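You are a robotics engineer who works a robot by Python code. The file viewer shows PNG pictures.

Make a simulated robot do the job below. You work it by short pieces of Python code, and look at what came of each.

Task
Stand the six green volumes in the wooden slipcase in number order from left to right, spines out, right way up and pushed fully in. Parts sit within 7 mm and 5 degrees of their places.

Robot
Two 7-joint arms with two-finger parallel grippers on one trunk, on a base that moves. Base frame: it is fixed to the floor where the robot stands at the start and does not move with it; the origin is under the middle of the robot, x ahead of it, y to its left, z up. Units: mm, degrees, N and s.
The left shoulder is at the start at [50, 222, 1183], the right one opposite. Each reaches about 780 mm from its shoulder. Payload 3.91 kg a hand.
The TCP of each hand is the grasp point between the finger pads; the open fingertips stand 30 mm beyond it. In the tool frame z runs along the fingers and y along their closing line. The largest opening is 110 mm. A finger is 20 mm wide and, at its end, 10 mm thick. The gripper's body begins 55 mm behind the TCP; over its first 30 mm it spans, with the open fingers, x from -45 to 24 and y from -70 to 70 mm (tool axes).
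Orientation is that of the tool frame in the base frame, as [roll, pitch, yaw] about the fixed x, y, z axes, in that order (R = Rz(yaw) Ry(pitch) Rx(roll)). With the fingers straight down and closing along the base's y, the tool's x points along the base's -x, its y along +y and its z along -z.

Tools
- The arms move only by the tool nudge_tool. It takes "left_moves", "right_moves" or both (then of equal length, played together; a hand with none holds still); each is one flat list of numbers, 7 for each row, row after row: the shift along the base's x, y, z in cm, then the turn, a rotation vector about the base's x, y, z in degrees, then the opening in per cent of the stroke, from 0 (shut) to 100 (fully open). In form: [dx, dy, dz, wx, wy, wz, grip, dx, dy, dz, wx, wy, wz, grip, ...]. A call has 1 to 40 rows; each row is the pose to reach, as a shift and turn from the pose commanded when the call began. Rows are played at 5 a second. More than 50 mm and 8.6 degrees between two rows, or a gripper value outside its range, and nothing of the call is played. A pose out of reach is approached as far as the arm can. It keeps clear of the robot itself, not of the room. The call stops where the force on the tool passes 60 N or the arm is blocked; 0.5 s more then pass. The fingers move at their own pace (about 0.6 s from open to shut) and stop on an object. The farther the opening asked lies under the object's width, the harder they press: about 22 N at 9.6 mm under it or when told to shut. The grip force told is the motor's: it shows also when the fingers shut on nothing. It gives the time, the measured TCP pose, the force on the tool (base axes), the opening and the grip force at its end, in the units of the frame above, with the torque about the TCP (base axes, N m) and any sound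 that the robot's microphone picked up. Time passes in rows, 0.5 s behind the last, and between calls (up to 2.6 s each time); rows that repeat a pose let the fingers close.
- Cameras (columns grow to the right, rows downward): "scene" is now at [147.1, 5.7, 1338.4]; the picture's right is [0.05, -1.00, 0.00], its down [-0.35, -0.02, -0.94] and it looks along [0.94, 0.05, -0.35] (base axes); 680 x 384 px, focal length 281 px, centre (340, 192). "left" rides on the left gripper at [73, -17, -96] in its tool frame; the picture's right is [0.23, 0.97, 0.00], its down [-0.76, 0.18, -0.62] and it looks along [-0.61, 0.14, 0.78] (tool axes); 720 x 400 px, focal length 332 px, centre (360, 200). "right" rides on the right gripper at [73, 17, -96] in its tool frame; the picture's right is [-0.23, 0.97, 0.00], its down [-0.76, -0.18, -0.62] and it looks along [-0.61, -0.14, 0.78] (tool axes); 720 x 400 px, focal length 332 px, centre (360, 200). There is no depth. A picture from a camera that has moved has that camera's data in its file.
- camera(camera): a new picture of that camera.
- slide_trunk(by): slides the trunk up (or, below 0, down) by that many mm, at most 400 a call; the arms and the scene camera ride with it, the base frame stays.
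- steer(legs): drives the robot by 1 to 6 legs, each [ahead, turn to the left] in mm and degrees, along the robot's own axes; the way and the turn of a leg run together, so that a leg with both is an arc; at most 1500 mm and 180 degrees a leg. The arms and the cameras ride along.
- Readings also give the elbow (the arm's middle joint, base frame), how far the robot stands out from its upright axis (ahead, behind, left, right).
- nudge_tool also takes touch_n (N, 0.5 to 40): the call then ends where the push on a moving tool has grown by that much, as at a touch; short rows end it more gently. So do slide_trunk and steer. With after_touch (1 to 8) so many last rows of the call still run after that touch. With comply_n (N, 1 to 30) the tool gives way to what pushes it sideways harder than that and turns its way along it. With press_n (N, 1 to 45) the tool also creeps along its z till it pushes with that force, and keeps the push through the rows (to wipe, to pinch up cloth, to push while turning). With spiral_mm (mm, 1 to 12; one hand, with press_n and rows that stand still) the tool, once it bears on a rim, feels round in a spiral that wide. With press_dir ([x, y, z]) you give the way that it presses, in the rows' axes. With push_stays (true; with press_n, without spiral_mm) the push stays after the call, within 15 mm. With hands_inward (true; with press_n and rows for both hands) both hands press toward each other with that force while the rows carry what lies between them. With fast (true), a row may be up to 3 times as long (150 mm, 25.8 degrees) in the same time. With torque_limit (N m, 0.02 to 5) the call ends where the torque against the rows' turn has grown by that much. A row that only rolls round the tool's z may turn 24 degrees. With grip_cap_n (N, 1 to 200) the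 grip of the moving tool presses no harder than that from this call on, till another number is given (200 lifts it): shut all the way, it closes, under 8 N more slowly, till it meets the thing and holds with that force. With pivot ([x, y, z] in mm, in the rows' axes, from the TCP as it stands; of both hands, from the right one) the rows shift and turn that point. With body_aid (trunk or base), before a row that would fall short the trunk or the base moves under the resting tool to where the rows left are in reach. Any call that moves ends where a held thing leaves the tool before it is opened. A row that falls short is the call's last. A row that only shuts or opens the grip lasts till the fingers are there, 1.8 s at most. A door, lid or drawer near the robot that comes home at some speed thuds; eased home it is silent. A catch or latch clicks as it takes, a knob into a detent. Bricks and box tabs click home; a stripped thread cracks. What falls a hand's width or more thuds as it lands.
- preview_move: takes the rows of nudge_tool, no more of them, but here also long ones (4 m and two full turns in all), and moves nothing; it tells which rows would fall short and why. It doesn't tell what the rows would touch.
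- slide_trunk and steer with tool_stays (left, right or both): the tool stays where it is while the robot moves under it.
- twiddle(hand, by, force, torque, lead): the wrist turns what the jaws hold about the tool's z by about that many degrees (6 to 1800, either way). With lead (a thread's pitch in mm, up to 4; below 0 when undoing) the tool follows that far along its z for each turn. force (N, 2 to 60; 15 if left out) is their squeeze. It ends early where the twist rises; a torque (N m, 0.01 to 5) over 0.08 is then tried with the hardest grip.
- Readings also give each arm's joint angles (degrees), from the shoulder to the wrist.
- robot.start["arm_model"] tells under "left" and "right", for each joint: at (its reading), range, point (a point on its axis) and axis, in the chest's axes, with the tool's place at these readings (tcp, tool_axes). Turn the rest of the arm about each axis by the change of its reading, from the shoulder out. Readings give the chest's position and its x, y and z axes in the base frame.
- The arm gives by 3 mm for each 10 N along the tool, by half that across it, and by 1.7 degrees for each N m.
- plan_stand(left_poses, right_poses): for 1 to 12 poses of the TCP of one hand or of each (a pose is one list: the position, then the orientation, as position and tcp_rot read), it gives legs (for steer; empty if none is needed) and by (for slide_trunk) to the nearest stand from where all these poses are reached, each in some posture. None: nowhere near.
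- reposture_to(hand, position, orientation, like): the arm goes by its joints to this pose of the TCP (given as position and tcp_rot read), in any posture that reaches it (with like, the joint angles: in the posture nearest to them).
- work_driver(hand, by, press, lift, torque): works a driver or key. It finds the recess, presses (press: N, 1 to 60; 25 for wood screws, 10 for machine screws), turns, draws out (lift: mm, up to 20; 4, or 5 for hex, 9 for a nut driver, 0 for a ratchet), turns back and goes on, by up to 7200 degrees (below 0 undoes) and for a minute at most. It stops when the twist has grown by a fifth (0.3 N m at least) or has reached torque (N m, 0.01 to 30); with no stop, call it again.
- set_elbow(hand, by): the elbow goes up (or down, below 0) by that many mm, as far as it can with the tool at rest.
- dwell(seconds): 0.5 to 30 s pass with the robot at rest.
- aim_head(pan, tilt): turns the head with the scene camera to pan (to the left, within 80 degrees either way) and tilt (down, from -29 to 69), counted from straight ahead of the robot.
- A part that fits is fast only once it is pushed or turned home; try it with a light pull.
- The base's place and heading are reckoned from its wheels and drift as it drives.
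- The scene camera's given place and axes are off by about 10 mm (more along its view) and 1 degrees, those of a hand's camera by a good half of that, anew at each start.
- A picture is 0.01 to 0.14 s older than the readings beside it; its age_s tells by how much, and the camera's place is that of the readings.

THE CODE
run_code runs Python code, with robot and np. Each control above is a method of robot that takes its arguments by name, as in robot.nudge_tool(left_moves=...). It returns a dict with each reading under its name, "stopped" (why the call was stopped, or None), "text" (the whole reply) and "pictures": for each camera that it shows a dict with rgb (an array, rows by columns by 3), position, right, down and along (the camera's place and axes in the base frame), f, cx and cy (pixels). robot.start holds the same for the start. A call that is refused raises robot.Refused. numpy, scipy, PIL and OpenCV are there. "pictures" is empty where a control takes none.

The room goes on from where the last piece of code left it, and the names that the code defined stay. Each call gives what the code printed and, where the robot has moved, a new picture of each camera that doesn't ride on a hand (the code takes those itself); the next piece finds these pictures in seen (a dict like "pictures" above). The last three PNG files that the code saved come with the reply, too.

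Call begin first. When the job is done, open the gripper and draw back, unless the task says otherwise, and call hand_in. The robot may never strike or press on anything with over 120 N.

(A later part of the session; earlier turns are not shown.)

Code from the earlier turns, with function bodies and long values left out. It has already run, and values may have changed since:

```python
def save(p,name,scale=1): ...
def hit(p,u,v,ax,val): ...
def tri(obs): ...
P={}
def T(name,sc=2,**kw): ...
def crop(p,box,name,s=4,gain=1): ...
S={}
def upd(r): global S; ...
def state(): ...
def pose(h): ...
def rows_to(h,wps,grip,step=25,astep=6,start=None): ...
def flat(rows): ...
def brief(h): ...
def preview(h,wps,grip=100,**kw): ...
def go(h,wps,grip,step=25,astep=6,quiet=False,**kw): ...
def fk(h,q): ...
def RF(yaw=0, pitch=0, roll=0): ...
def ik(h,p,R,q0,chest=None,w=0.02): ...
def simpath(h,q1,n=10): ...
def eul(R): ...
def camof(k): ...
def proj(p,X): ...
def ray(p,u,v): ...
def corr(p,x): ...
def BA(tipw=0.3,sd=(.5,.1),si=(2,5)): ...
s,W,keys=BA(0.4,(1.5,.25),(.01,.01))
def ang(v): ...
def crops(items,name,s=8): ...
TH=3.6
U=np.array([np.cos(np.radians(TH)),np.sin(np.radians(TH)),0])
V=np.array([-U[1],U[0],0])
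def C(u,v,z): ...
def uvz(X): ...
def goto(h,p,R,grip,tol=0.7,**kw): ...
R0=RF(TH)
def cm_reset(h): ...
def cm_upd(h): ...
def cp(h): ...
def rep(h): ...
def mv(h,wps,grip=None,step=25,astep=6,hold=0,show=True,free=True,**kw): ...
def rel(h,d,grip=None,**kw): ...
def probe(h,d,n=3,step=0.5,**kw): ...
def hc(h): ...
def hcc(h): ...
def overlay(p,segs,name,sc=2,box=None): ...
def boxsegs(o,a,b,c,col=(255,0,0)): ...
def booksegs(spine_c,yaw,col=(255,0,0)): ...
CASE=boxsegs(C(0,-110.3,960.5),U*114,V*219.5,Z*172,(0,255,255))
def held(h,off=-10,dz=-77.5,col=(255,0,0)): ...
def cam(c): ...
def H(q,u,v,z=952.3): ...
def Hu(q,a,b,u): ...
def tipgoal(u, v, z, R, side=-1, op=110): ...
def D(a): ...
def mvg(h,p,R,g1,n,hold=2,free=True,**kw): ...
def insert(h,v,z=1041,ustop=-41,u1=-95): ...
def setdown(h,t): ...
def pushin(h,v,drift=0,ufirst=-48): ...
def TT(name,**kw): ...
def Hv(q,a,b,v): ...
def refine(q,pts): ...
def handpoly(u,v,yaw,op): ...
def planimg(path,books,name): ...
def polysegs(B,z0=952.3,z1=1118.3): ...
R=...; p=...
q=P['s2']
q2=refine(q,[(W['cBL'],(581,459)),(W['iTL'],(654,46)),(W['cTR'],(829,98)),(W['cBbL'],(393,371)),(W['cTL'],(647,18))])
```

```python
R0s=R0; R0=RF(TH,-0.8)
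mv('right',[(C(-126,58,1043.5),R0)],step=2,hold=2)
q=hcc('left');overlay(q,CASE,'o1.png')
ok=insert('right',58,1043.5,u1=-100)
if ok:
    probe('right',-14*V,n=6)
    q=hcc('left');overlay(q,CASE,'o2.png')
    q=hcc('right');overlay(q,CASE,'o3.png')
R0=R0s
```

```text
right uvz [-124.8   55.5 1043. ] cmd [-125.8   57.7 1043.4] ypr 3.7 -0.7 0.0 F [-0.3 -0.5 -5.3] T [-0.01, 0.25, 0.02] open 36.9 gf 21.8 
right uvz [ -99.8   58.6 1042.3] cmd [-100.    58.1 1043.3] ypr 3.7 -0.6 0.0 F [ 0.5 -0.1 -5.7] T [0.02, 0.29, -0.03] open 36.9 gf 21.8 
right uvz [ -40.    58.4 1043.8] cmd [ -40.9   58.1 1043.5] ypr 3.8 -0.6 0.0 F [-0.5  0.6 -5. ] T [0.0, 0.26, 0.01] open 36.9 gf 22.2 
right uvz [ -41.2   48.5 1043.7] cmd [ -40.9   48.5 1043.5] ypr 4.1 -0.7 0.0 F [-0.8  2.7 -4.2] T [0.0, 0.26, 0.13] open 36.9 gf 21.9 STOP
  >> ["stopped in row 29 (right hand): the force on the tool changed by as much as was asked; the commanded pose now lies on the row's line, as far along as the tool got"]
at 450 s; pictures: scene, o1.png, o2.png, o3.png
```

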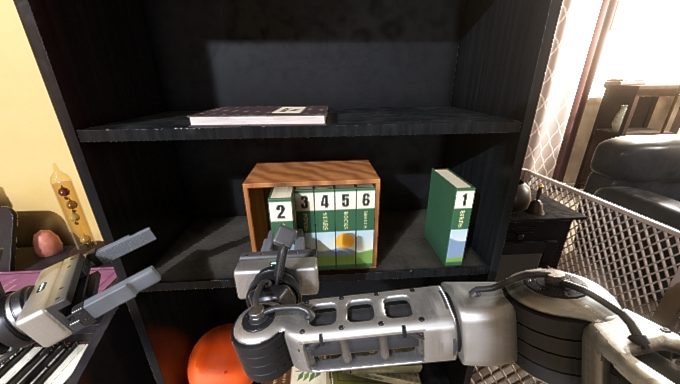

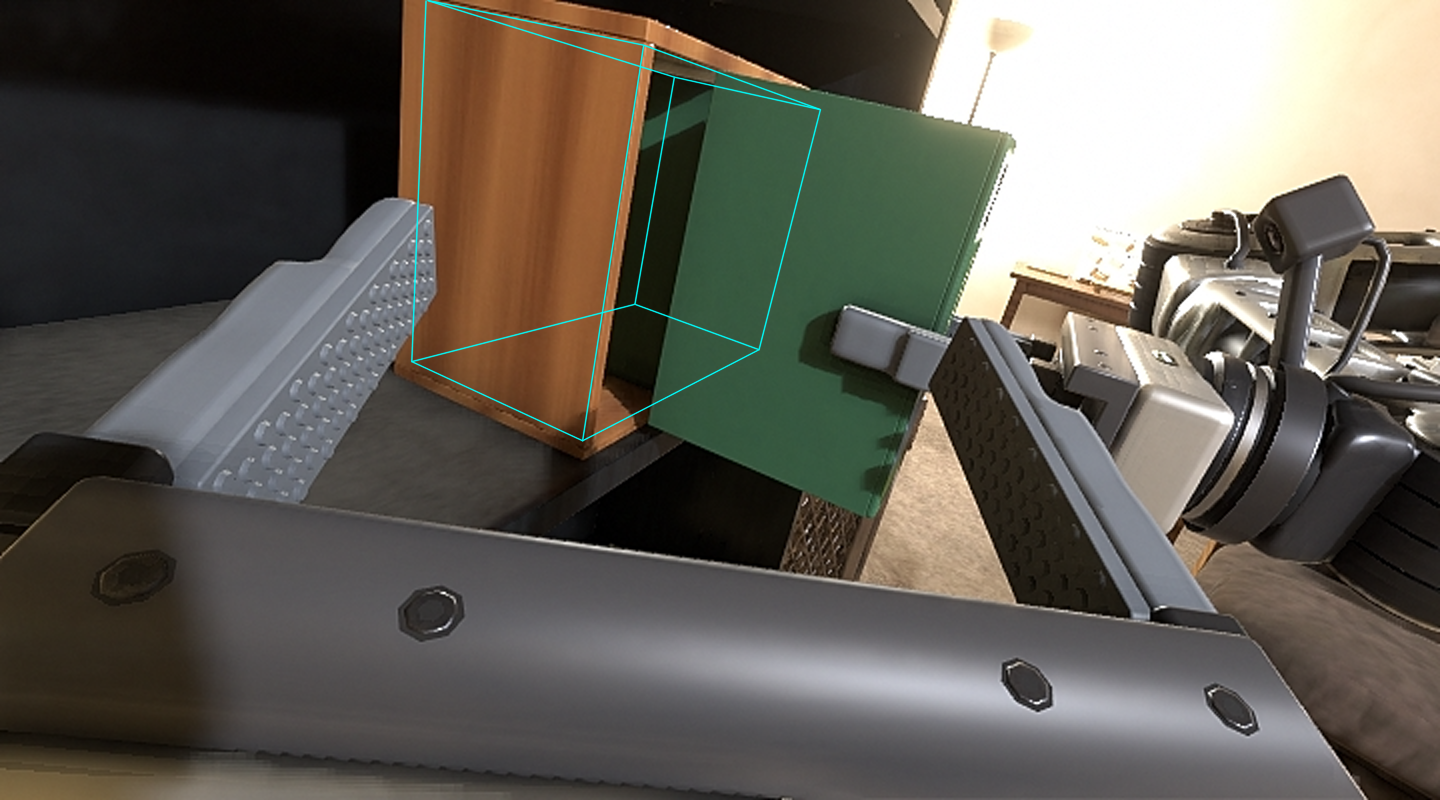

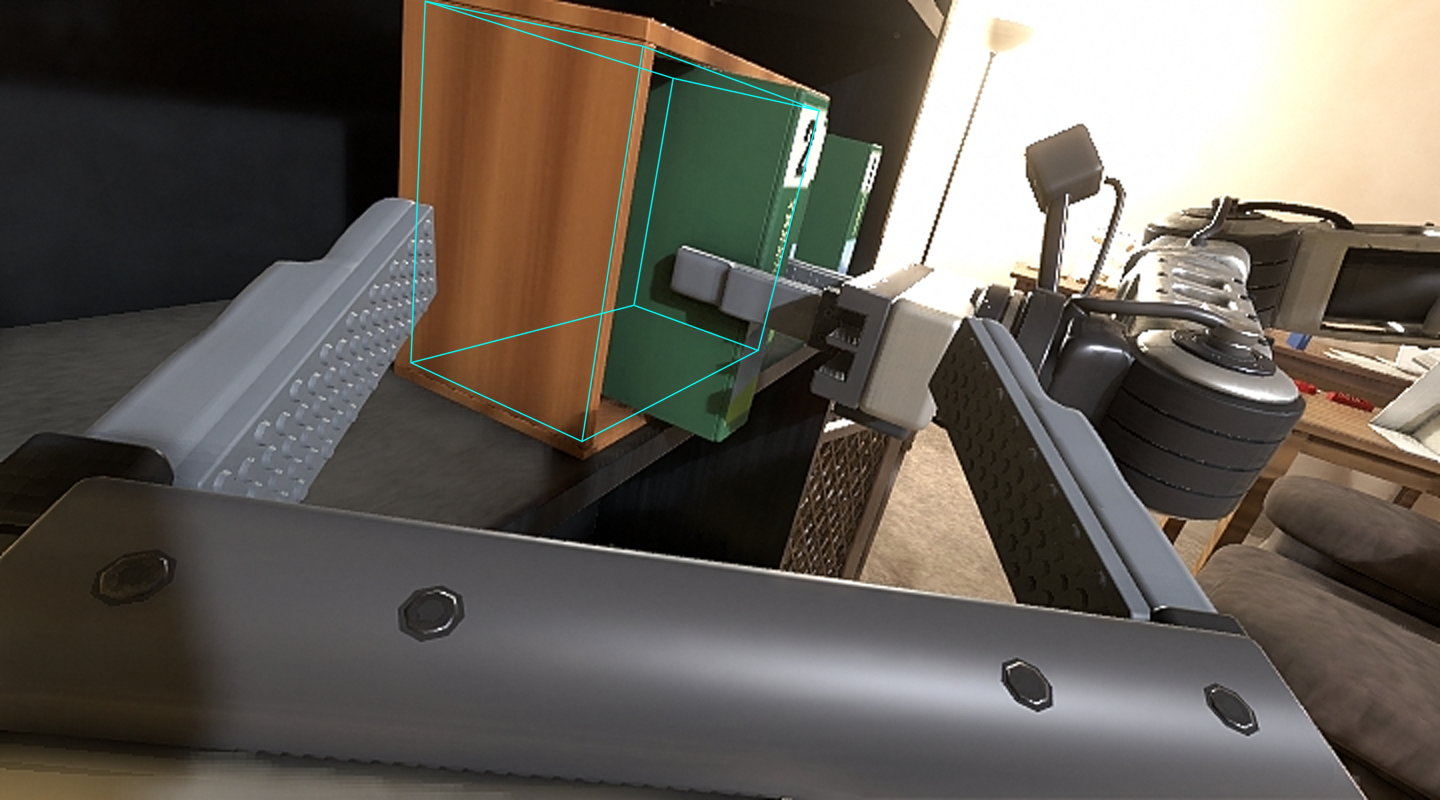

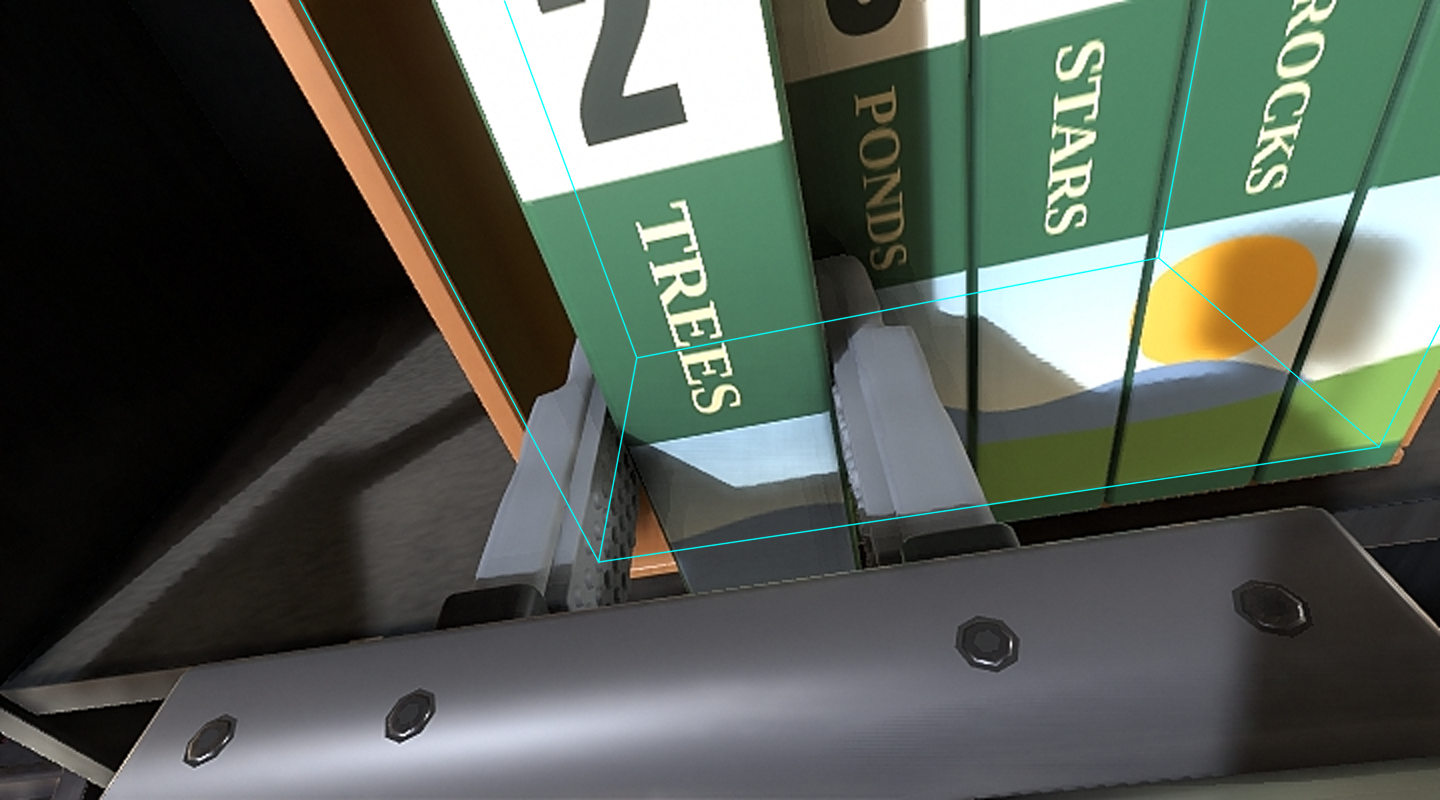

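```python
setdown('right',36.9)
pushin('right',50.5,-2)
mv('right',[(C(-90,105,1050),RF(TH,-10))],80,hold=3)
q=hcc('right');P['r9']=q;overlay(q,CASE,'o1.png')
q=hcc('left');overlay(q,CASE,'o2.png')
```

```text
right uvz [ -40.6   47.2 1042. ] cmd [ -40.9   48.5 1042. ] ypr 4.2 -0.9 0.0 F [ 0.8  1.8 -4.7] T [-0.01, 0.23, 0.19] open 36.9 gf 21.8 STOP
  >> ["stopped in row 5 (right hand): the force on the tool changed by as much as was asked; the commanded pose now lies on the row's line, as far along as the tool got"]
right uvz [ -40.6   47.1 1041.9] cmd [ -40.9   48.5 1041.3] ypr 4.2 -0.8 0.0 F [-0.1  3.4 -3.9] T [-0.01, 0.23, 0.18] open 36.9 gf 21.3 
right uvz [ -39.2   48.1 1041.9] cmd [ -40.6   48.2 1041.7] ypr 4.3 -0.9 0.0 F [0.6 0.1 0.4] T [0.01, 0.0, 0.03] open 49.0 gf 0.0 
right uvz [ -94.3   50.  1015.6] cmd [ -94.7   50.4 1015.2] ypr 3.4 -0.1 -0.0 F [ 0.4 -0.1  0.5] T [0.01, 0.03, 0.0] open 0.0 gf 16.5 
right uvz [ -48.6   47.5 1014.6] cmd [ -48.1   48.3 1014.9] ypr 3.5 -0.3 -0.1 F [-2.2 -0.3  1.4] T [0.02, -0.03, -0.02] open 0.0 gf 16.0 
right uvz [ -38.9   47.8 1015.4] cmd [ -38.9   48.4 1014.9] ypr 3.5 -0.1 -0.0 F [-3.4 -0.8  1.7] T [0.0, -0.02, -0.01] open 0.0 gf 16.2 STOP
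  >> ["stopped in row 18 (right hand): the force on the tool changed by as much as was asked; the commanded pose now lies on the row's line, as far along as the tool got"]
right uvz [ -90.5  103.6 1051.6] cmd [ -90.2  104.7 1050.3] ypr 3.5 -10.2 0.0 F [ 0.9 -0.2 -0.1] T [0.0, -0.01, 0.02] open 87.7 gf 0.1
at 467 s; pictures: scene, o1.png, o2.png
```

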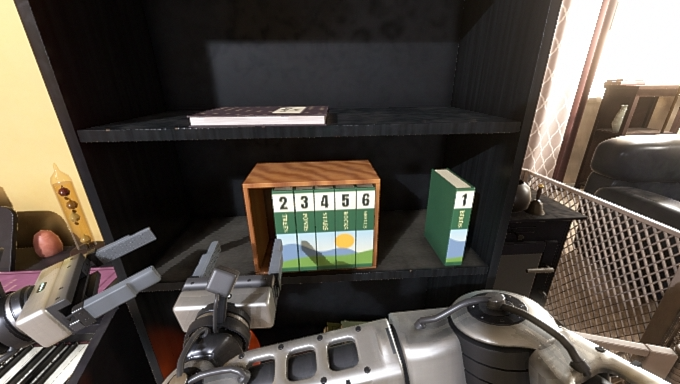

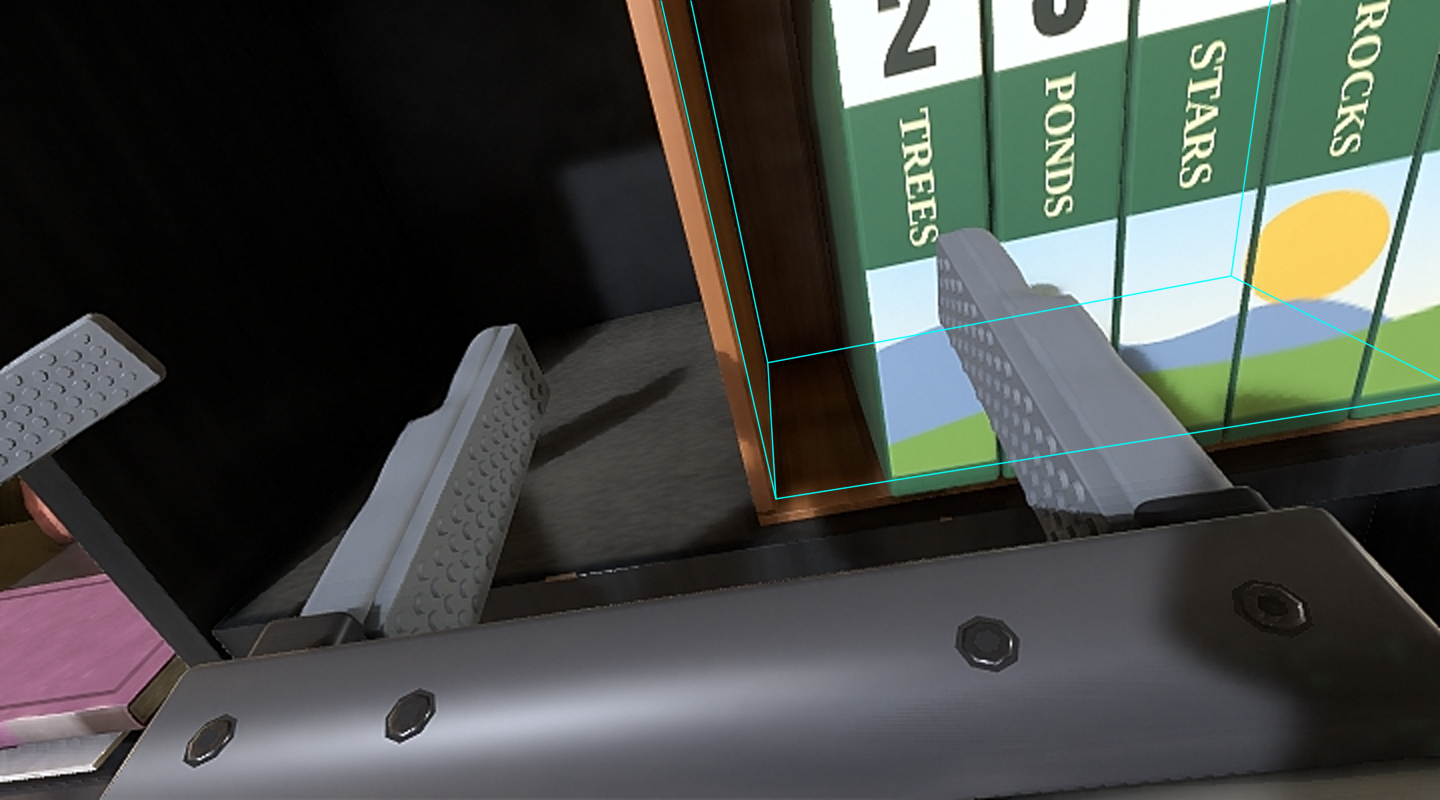

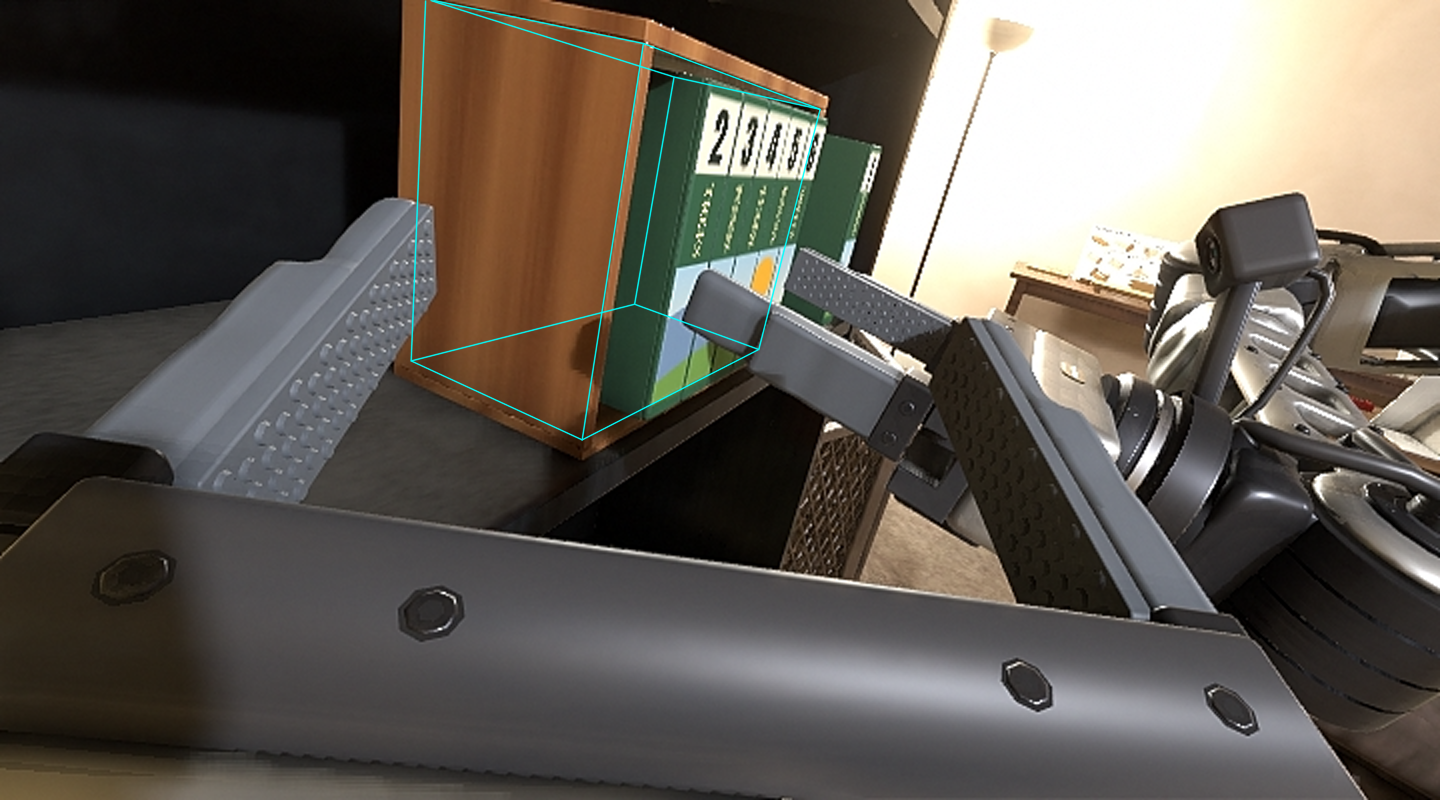

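```python
q=P['r9'];print('wall',Hu(q,776,498,1),Hu(q,655,0,1),'b2',Hu(q,890,492,-7),Hu(q,828,0,-7),'far',H(q,848,365,960.3))
mv('right',[(C(-120,60,1040),R0),(C(-120,-274,1030),R0),(C(-48,-274,1030),R0)],55,step=20,hold=2);brief('right')
P['u4']=hcc('right');BT=35;overlay(P['u4'],booksegs(C(-1,-274,952.3),TH),'o1.png')
```

```text
wall [  1.  109.2 960.1] [   1.   110.8 1119.6] b2 [ -7.   69.6 961.1] [  -7.    69.2 1109.8] far [ 95.5  70.6 960.3]
right uvz [ -47.  -271.3 1030.6] cmd [ -47.7 -273.5 1030.1] ypr 3.7 0.2 -0.1 F [0.9 0.  0.6] T [0.0, -0.04, 0.0] open 60.9 gf 0.0 
right pos [406.3, -217.5, 1030.6] rot [-139.3, -89.8, -37.0] F [0.9, 0.1, 0.6] T [0.0, -0.04, 0.0] open 60.9 gf 0.0 
   q [81.0, 56.7, -103.3, 115.0, -23.9, -58.6, -70.5] elb [66.1, -463.1, 1118.4] chest [-160.0, -0.8, 1150.3] stopped None
at 472 s; pictures: scene, o1.png
```

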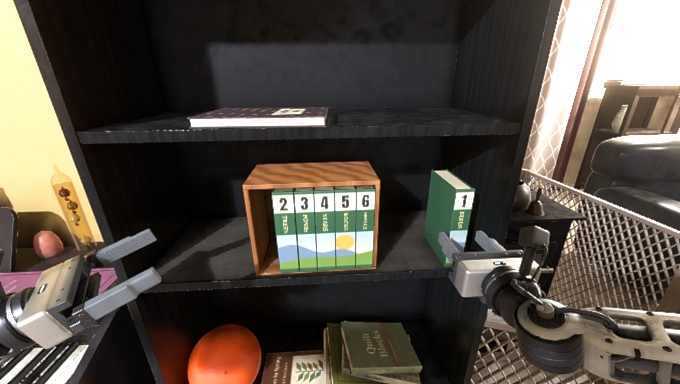

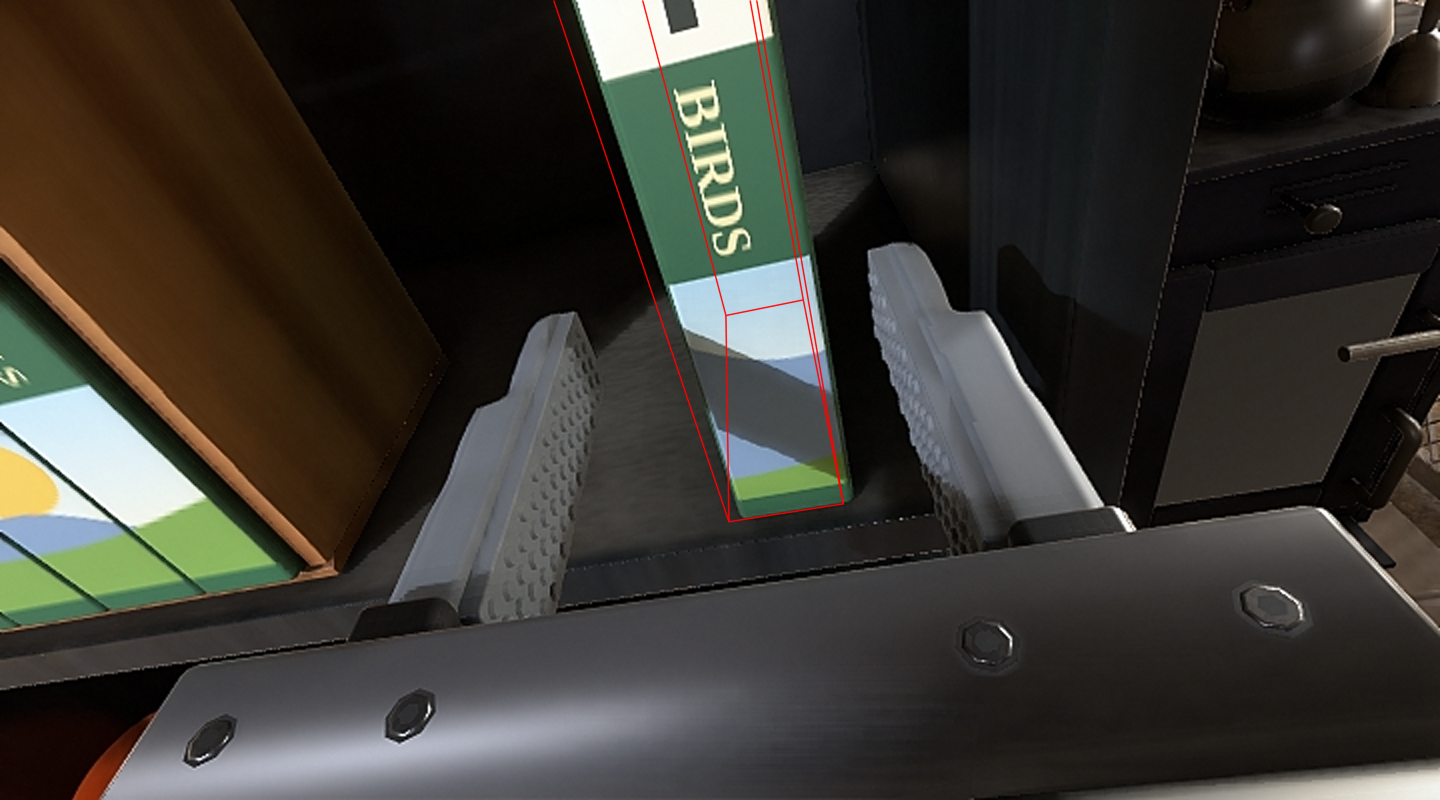

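```python
a=H(P['u4'],739,519);b=H(P['u4'],852,501);print(a,b);c=(a+b)/2
mv('right',[(C(-35,c[1],1030),R0)],55,step=10)
mv('right',[(C(c[0]+8,c[1],1030),R0)],55,step=8,hold=1)
mvg('right',cp('right')[0],R0,27,7,free=False)
rel('right',[0,0,0],0,hold=3,free=False)
rel('right',[0,0,11],0,step=3,hold=2)
mv('right',[(C(-145,c[1],1041),R0)],step=15)
mv('right',[(C(-145,89.5,1041),R0)],step=15)
mv('right',[(C(-128,89.5,1041),R0)],step=6,hold=3);brief('right')
BT=S['right_opening']
q=hcc('left');P['s1']=q;overlay(q,held('right',-8)+CASE,'o1.png')
q=hcc('right');P['g1']=q;overlay(q,held('right',-8)+CASE,'o2.png')
```

```text
[  -0.5 -259.7  952.3] [  -0.4 -294.2  952.3]
right uvz [ -34.4 -277.2 1030.8] cmd [ -34.8 -277.  1030.1] ypr 3.6 0.2 -0.2 F [ 0.3 -0.4 -0.4] T [0.02, 0.01, -0.01] open 60.9 gf 0.1 
right uvz [   6.3 -276.6 1029.1] cmd [   7.3 -276.9 1029.9] ypr 3.6 0.3 -0.2 F [-0.5  0.2 -0.1] T [-0.03, -0.03, -0.01] open 60.9 gf 0.1 
right uvz [   5.5 -277.8 1030.5] cmd [   7.3 -276.9 1029.9] ypr 3.5 -0.0 -0.0 F [0.5 1.  0.7] T [0.07, -0.11, 0.11] open 34.9 gf 10.9 
right uvz [   5.3 -278.2 1030.6] cmd [   7.3 -276.9 1029.9] ypr 3.6 -0.0 -0.0 F [-0.6  2.2 -0.2] T [0.06, -0.01, 0.07] open 34.9 gf 21.8 
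right uvz [   7.5 -277.5 1039.1] cmd [   7.3 -277.  1040.6] ypr 3.5 0.4 -0.0 F [ 0.4  0.4 -4.9] T [-0.03, 0.23, 0.02] open 34.9 gf 21.8 
right uvz [-144.9 -276.2 1041.6] cmd [-145.  -276.8 1041.1] ypr 3.5 -0.1 0.0 F [ 0.1 -0.1 -5.6] T [0.0, 0.24, -0.04] open 34.9 gf 22.3 
right uvz [-145.5   88.3 1041.4] cmd [-145.1   89.3 1041.1] ypr 3.4 -0.0 0.0 F [-0.3 -0.7 -5.7] T [-0.03, 0.23, 0.02] open 34.9 gf 22.1 
right uvz [-126.4   88.9 1040.7] cmd [-127.8   89.4 1041. ] ypr 3.6 -0.0 0.0 F [-0.5  0.4 -4.4] T [-0.01, 0.26, -0.02] open 34.9 gf 21.6 
right pos [304.5, 137.0, 1040.7] rot [13.1, -90.0, 170.5] F [-0.5, 0.4, -4.4] T [-0.01, 0.26, -0.02] open 34.9 gf 21.6 
   q [73.5, -8.9, -97.3, 94.3, -16.1, -101.1, -86.7] elb [167.5, -158.0, 1060.5] chest [-158.6, -0.3, 1147.1] stopped None
at 489 s; pictures: scene, o1.png, o2.png
```

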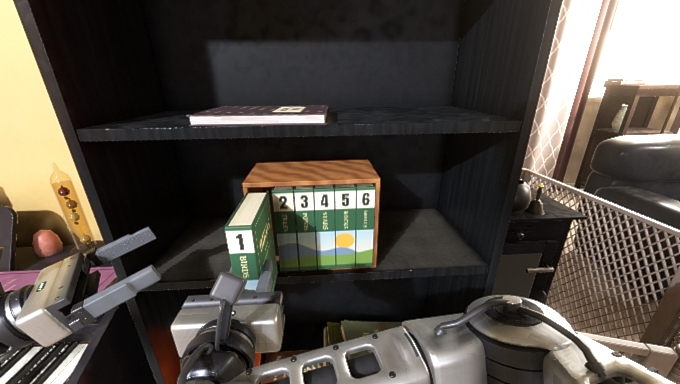

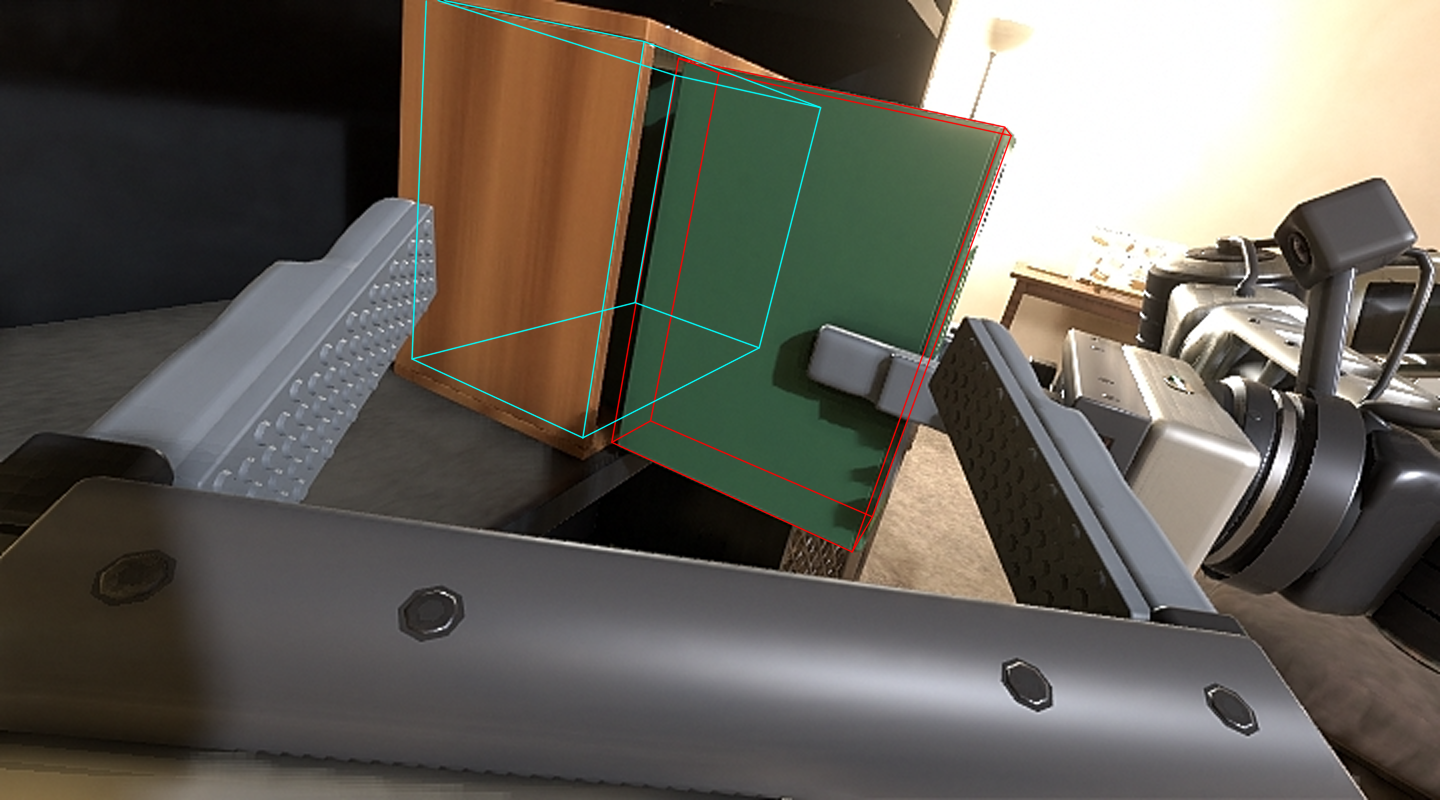

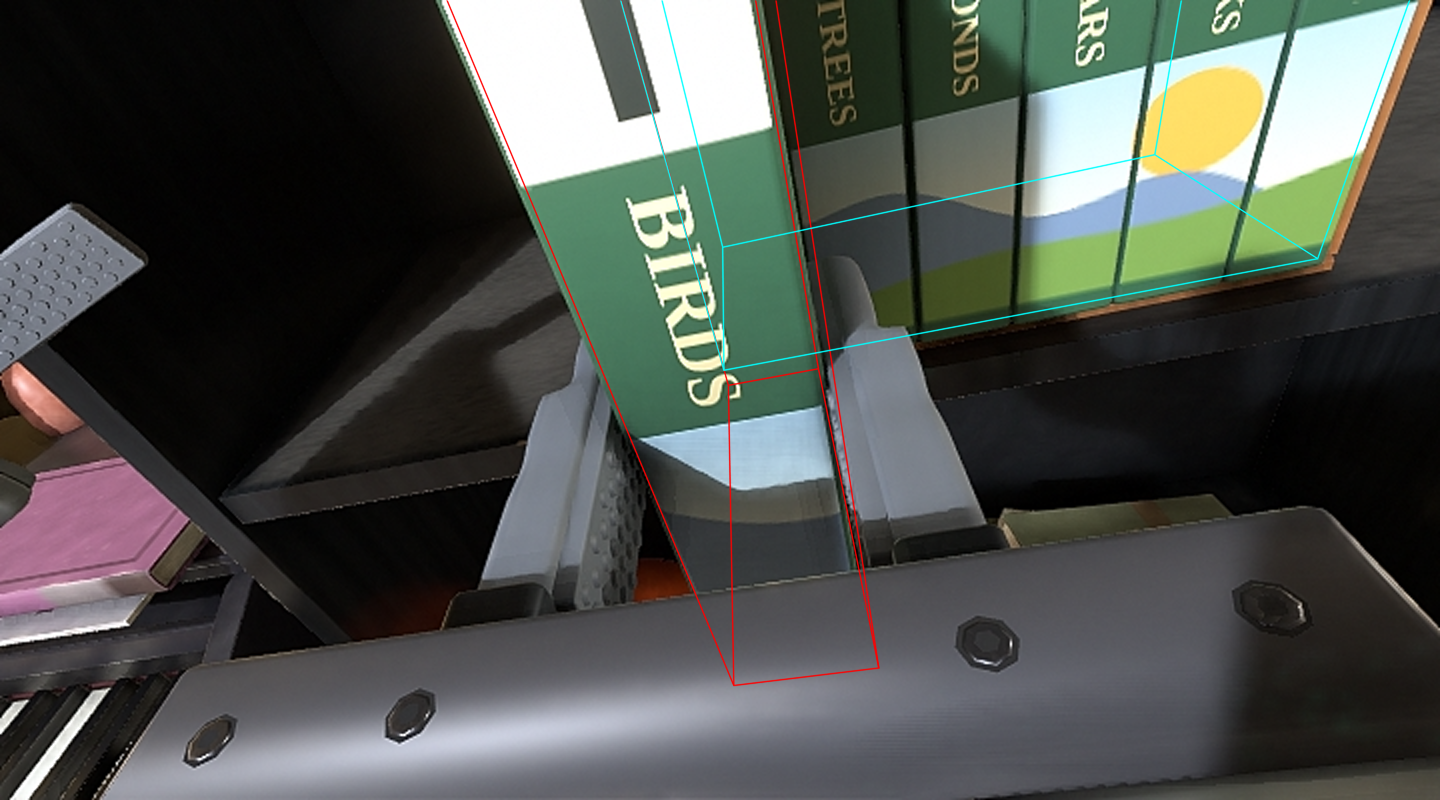

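```python
r=mv('right',[(C(-100,89.7,1041),R0)],step=0.8,touch_n=3.5)
if not r['stopped']:
    r=mv('right',[(C(-41,89.5,1041),R0)],step=2,touch_n=4)
q=hcc('left');overlay(q,CASE,'o1.png')
q=hcc('right');overlay(q,CASE,'o2.png')
```

```text
right uvz [ -99.1   91.5 1040.2] cmd [ -99.9   89.9 1040.9] ypr 3.7 -0.0 0.0 F [ 0.1 -0.1 -4.3] T [-0.01, 0.22, 0.01] open 34.9 gf 22.0 
right uvz [ -41.3   89.1 1041.3] cmd [ -41.    89.4 1041. ] ypr 3.5 -0.1 0.0 F [-0.3 -0.7 -4.3] T [-0.02, 0.24, 0.02] open 34.9 gf 22.0
at 503 s; pictures: scene, o1.png, o2.png
```

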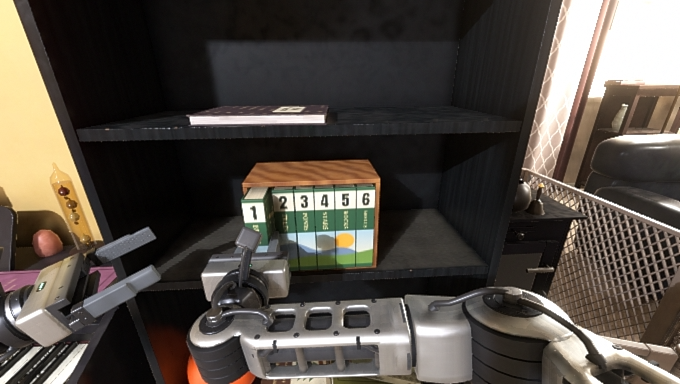

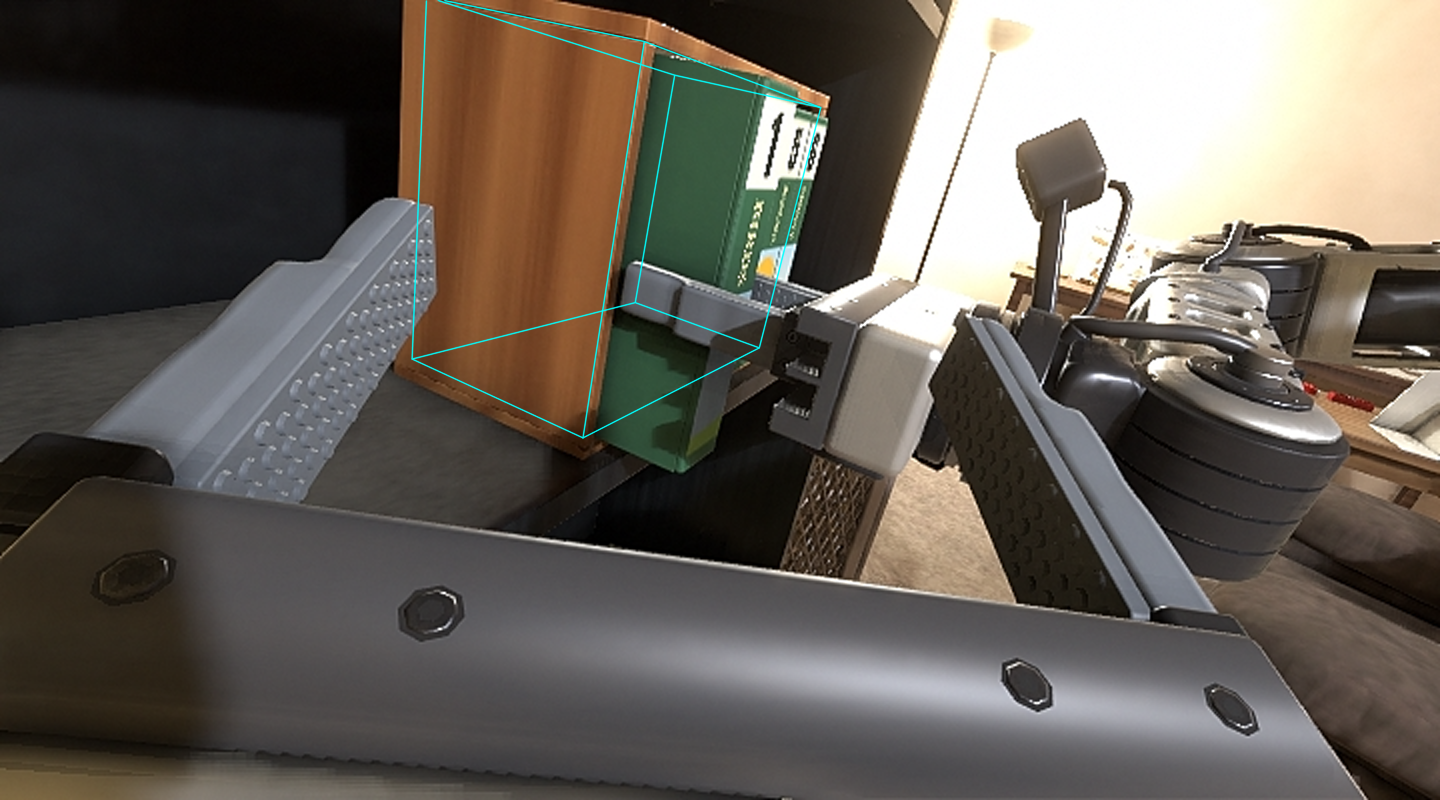

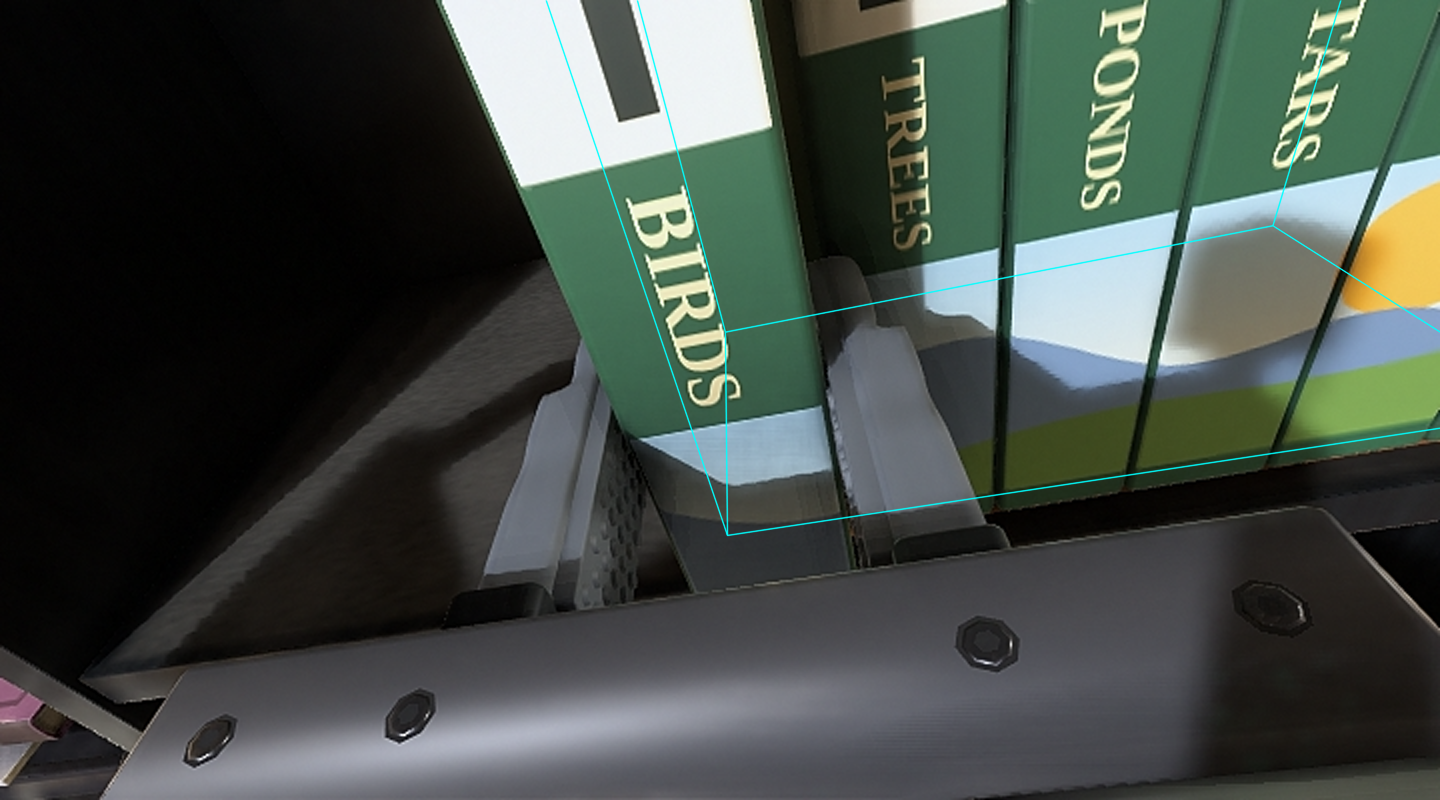

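```python
setdown('right',34.9)
pushin('right',89.3,0)
res={}
for n,v in [(2,50),(3,14),(4,-21),(5,-58),(6,-93)]:
    mv('right',[(C(-58,v,1030),R0)],0,step=12,show=False)
    mv('right',[(C(-44,v,1030),R0)],0,step=4,show=False,touch_n=6)
    r=mv('right',[(C(-28,v,1030),R0)],0,step=0.6,touch_n=7,free=False)
    res[n]=uvz(pose('right')[0])[0]
    rel('right',-20*U,step=10,show=False)
print(res)
```

```text
right uvz [ -42.1   88.2 1037.4] cmd [ -41.    89.4 1037.4] ypr 3.5 -0.2 0.0 F [-0.6 -0.5 -2. ] T [-0.02, 0.15, -0.02] open 34.9 gf 21.9 STOP
  >> ["stopped in row 13 (right hand): the force on the tool changed by as much as was asked; the commanded pose now lies on the row's line, as far along as the tool got"]
right uvz [ -42.2   88.2 1037.3] cmd [ -41.    89.4 1036.7] ypr 3.5 -0.3 0.0 F [-1.5 -1.1 -1.2] T [-0.02, 0.14, -0.05] open 34.9 gf 21.9 
right uvz [ -40.    88.9 1036.1] cmd [ -40.9   89.4 1036.3] ypr 3.6 0.1 -0.0 F [-0.2 -0.2  0. ] T [0.0, 0.01, 0.0] open 46.9 gf 0.1 
right uvz [ -94.5   89.2 1015.1] cmd [ -95.    89.3 1015. ] ypr 3.5 0.1 0.0 F [ 0.5  0.1 -0.2] T [0.01, 0.02, 0.02] open 0.0 gf 17.0 
right uvz [ -49.8   90.  1015.2] cmd [ -48.3   89.4 1015. ] ypr 3.5 -0.0 0.0 F [-2.4  0.2  2. ] T [0.01, -0.06, -0.01] open 0.0 gf 17.6 
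right uvz [ -38.8   88.2 1015.3] cmd [ -38.8   89.4 1015. ] ypr 3.6 0.1 0.0 F [-3.7  0.2  0.5] T [0.01, -0.07, -0.03] open 0.0 gf 17.5 STOP
  >> ["stopped in row 19 (right hand): the force on the tool changed by as much as was asked; the commanded pose now lies on the row's line, as far along as the tool got"]
right uvz [ -39.2   51.6 1030.4] cmd [ -39.2   50.  1030. ] ypr 3.6 0.1 0.0 F [-2.6 -1.8  0.7] T [-0.03, -0.04, -0.03] open 0.0 gf 17.2 STOP
  >> ["stopped in row 16 (right hand): the force on the tool changed by as much as was asked; the commanded pose now lies on the row's line, as far along as the tool got"]
right uvz [ -38.4   13.3 1028.3] cmd [ -38.4   14.1 1029.9] ypr 3.5 0.3 0.1 F [-3.5 -0.5 -0.4] T [-0.01, -0.01, -0.02] open 0.0 gf 17.6 STOP
  >> ["stopped in row 18 (right hand): the force on the tool changed by as much as was asked; the commanded pose now lies on the row's line, as far along as the tool got"]
right uvz [ -36.8  -19.6 1030. ] cmd [ -36.8  -21.  1030. ] ypr 3.5 -0.3 0.1 F [0.7 0.2 0.5] T [0.02, -0.02, 0.03] open 0.0 gf 17.0 STOP
  >> ["stopped in row 18 (right hand): the force on the tool changed by as much as was asked; the commanded pose now lies on the row's line, as far along as the tool got"]
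right uvz [ -36.8  -58.4 1030.3] cmd [ -36.8  -57.9 1030. ] ypr 3.5 -0.4 0.1 F [-3.4  0.5  1.3] T [0.02, 0.01, 0.02] open 0.0 gf 17.3 STOP
  >> ["stopped in row 18 (right hand): the force on the tool changed by as much as was asked; the commanded pose now lies on the row's line, as far along as the tool got"]
right uvz [ -37.1  -92.4 1029.5] cmd [ -37.1  -92.9 1030. ] ypr 3.4 0.1 0.0 F [-2.5 -0.4  0. ] T [0.03, -0.04, 0.0] open 0.0 gf 17.2 STOP
  >> ["stopped in row 18 (right hand): the force on the tool changed by as much as was asked; the commanded pose now lies on the row's line, as far along as the tool got"]
{2: np.float64(-39.23959782842233), 3: np.float64(-38.438231091518716), 4: np.float64(-36.805061236895604), 5: np.float64(-36.83979019445214), 6: np.float64(-37.07213802248218)}
at 558 s; pictures: scene
```

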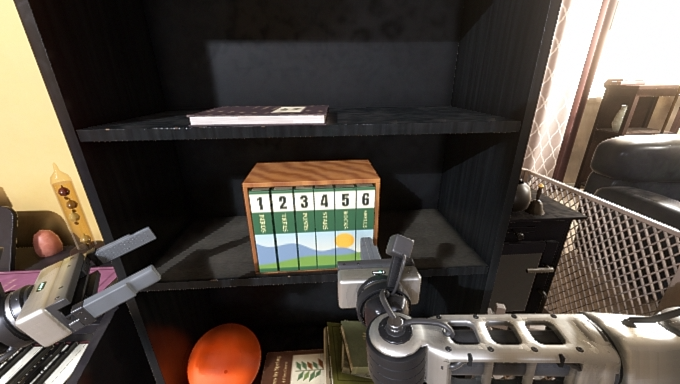

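```python
mv('right',[(C(-130,-60,1050),RF(TH,-12))],100,step=15,hold=2)
mv('right',[(C(-130,10,1060),RF(TH,-15))],100,step=15,hold=2)
q=hcc('right');overlay(q,CASE,'o1.png')
mv('right',[(C(-150,-300,1000),RF(TH+20))],100,step=20)
q=hcc('left');save(q,'o2.png',2)
mv('left',[(C(-150,300,1000),RF(TH-30))],100,step=15)
upd(robot.dwell(seconds=2))
robot.aim_head(pan=3,tilt=18)
p=cam('scene');save(p,'s.png',2)
brief('left');brief('right')
```

```text
right uvz [-127.6  -60.3 1049.5] cmd [-129.   -60.  1049.9] ypr 3.7 -12.0 0.1 F [-0.4 -0.9  0.2] T [-0.01, 0.02, 0.0] open 109.9 gf 0.0 
right uvz [-131.2    9.2 1058. ] cmd [-130.4    9.9 1059.7] ypr 3.4 -15.0 -0.1 F [ 0.1 -0.5  0.5] T [-0.02, 0.03, 0.03] open 109.9 gf 0.0 
right uvz [-148.7 -301.3 1002. ] cmd [-149.7 -300.2 1000.3] ypr 23.8 0.2 -0.2 F [-0.9  0.4  1.4] T [-0.02, 0.03, 0.01] open 109.9 gf 0.0 
left uvz [-146.8  298.9  997.5] cmd [-149.6  299.9  999.7] ypr -26.1 -0.2 -0.3 F [0.5 0.7 0.3] T [0.01, 0.01, 0.01] open 109.9 gf 0.1 
left pos [271.2, 345.2, 998.0] rot [-41.4, -89.6, -164.7] F [-0.9, -0.4, -0.5] T [-0.03, -0.03, 0.0] open 109.9 gf 0.1 
   q [88.9, 98.5, -121.4, 119.2, -109.8, -28.4, 2.1] elb [-137.6, 517.6, 1137.4] chest [-160.1, -0.4, 1147.4] stopped None
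right pos [306.7, -253.6, 1002.1] rot [-132.2, -89.8, -24.2] F [0.3, 0.8, 0.3] T [0.0, 0.0, 0.02] open 109.9 gf 0.0 
   q [73.1, 81.7, -104.9, 126.0, -61.6, -34.0, -44.6] elb [-50.6, -515.5, 1124.9] chest [-160.1, -0.4, 1147.4] stopped None
at 570 s; pictures: scene, o1.png, o2.png, s.png
```

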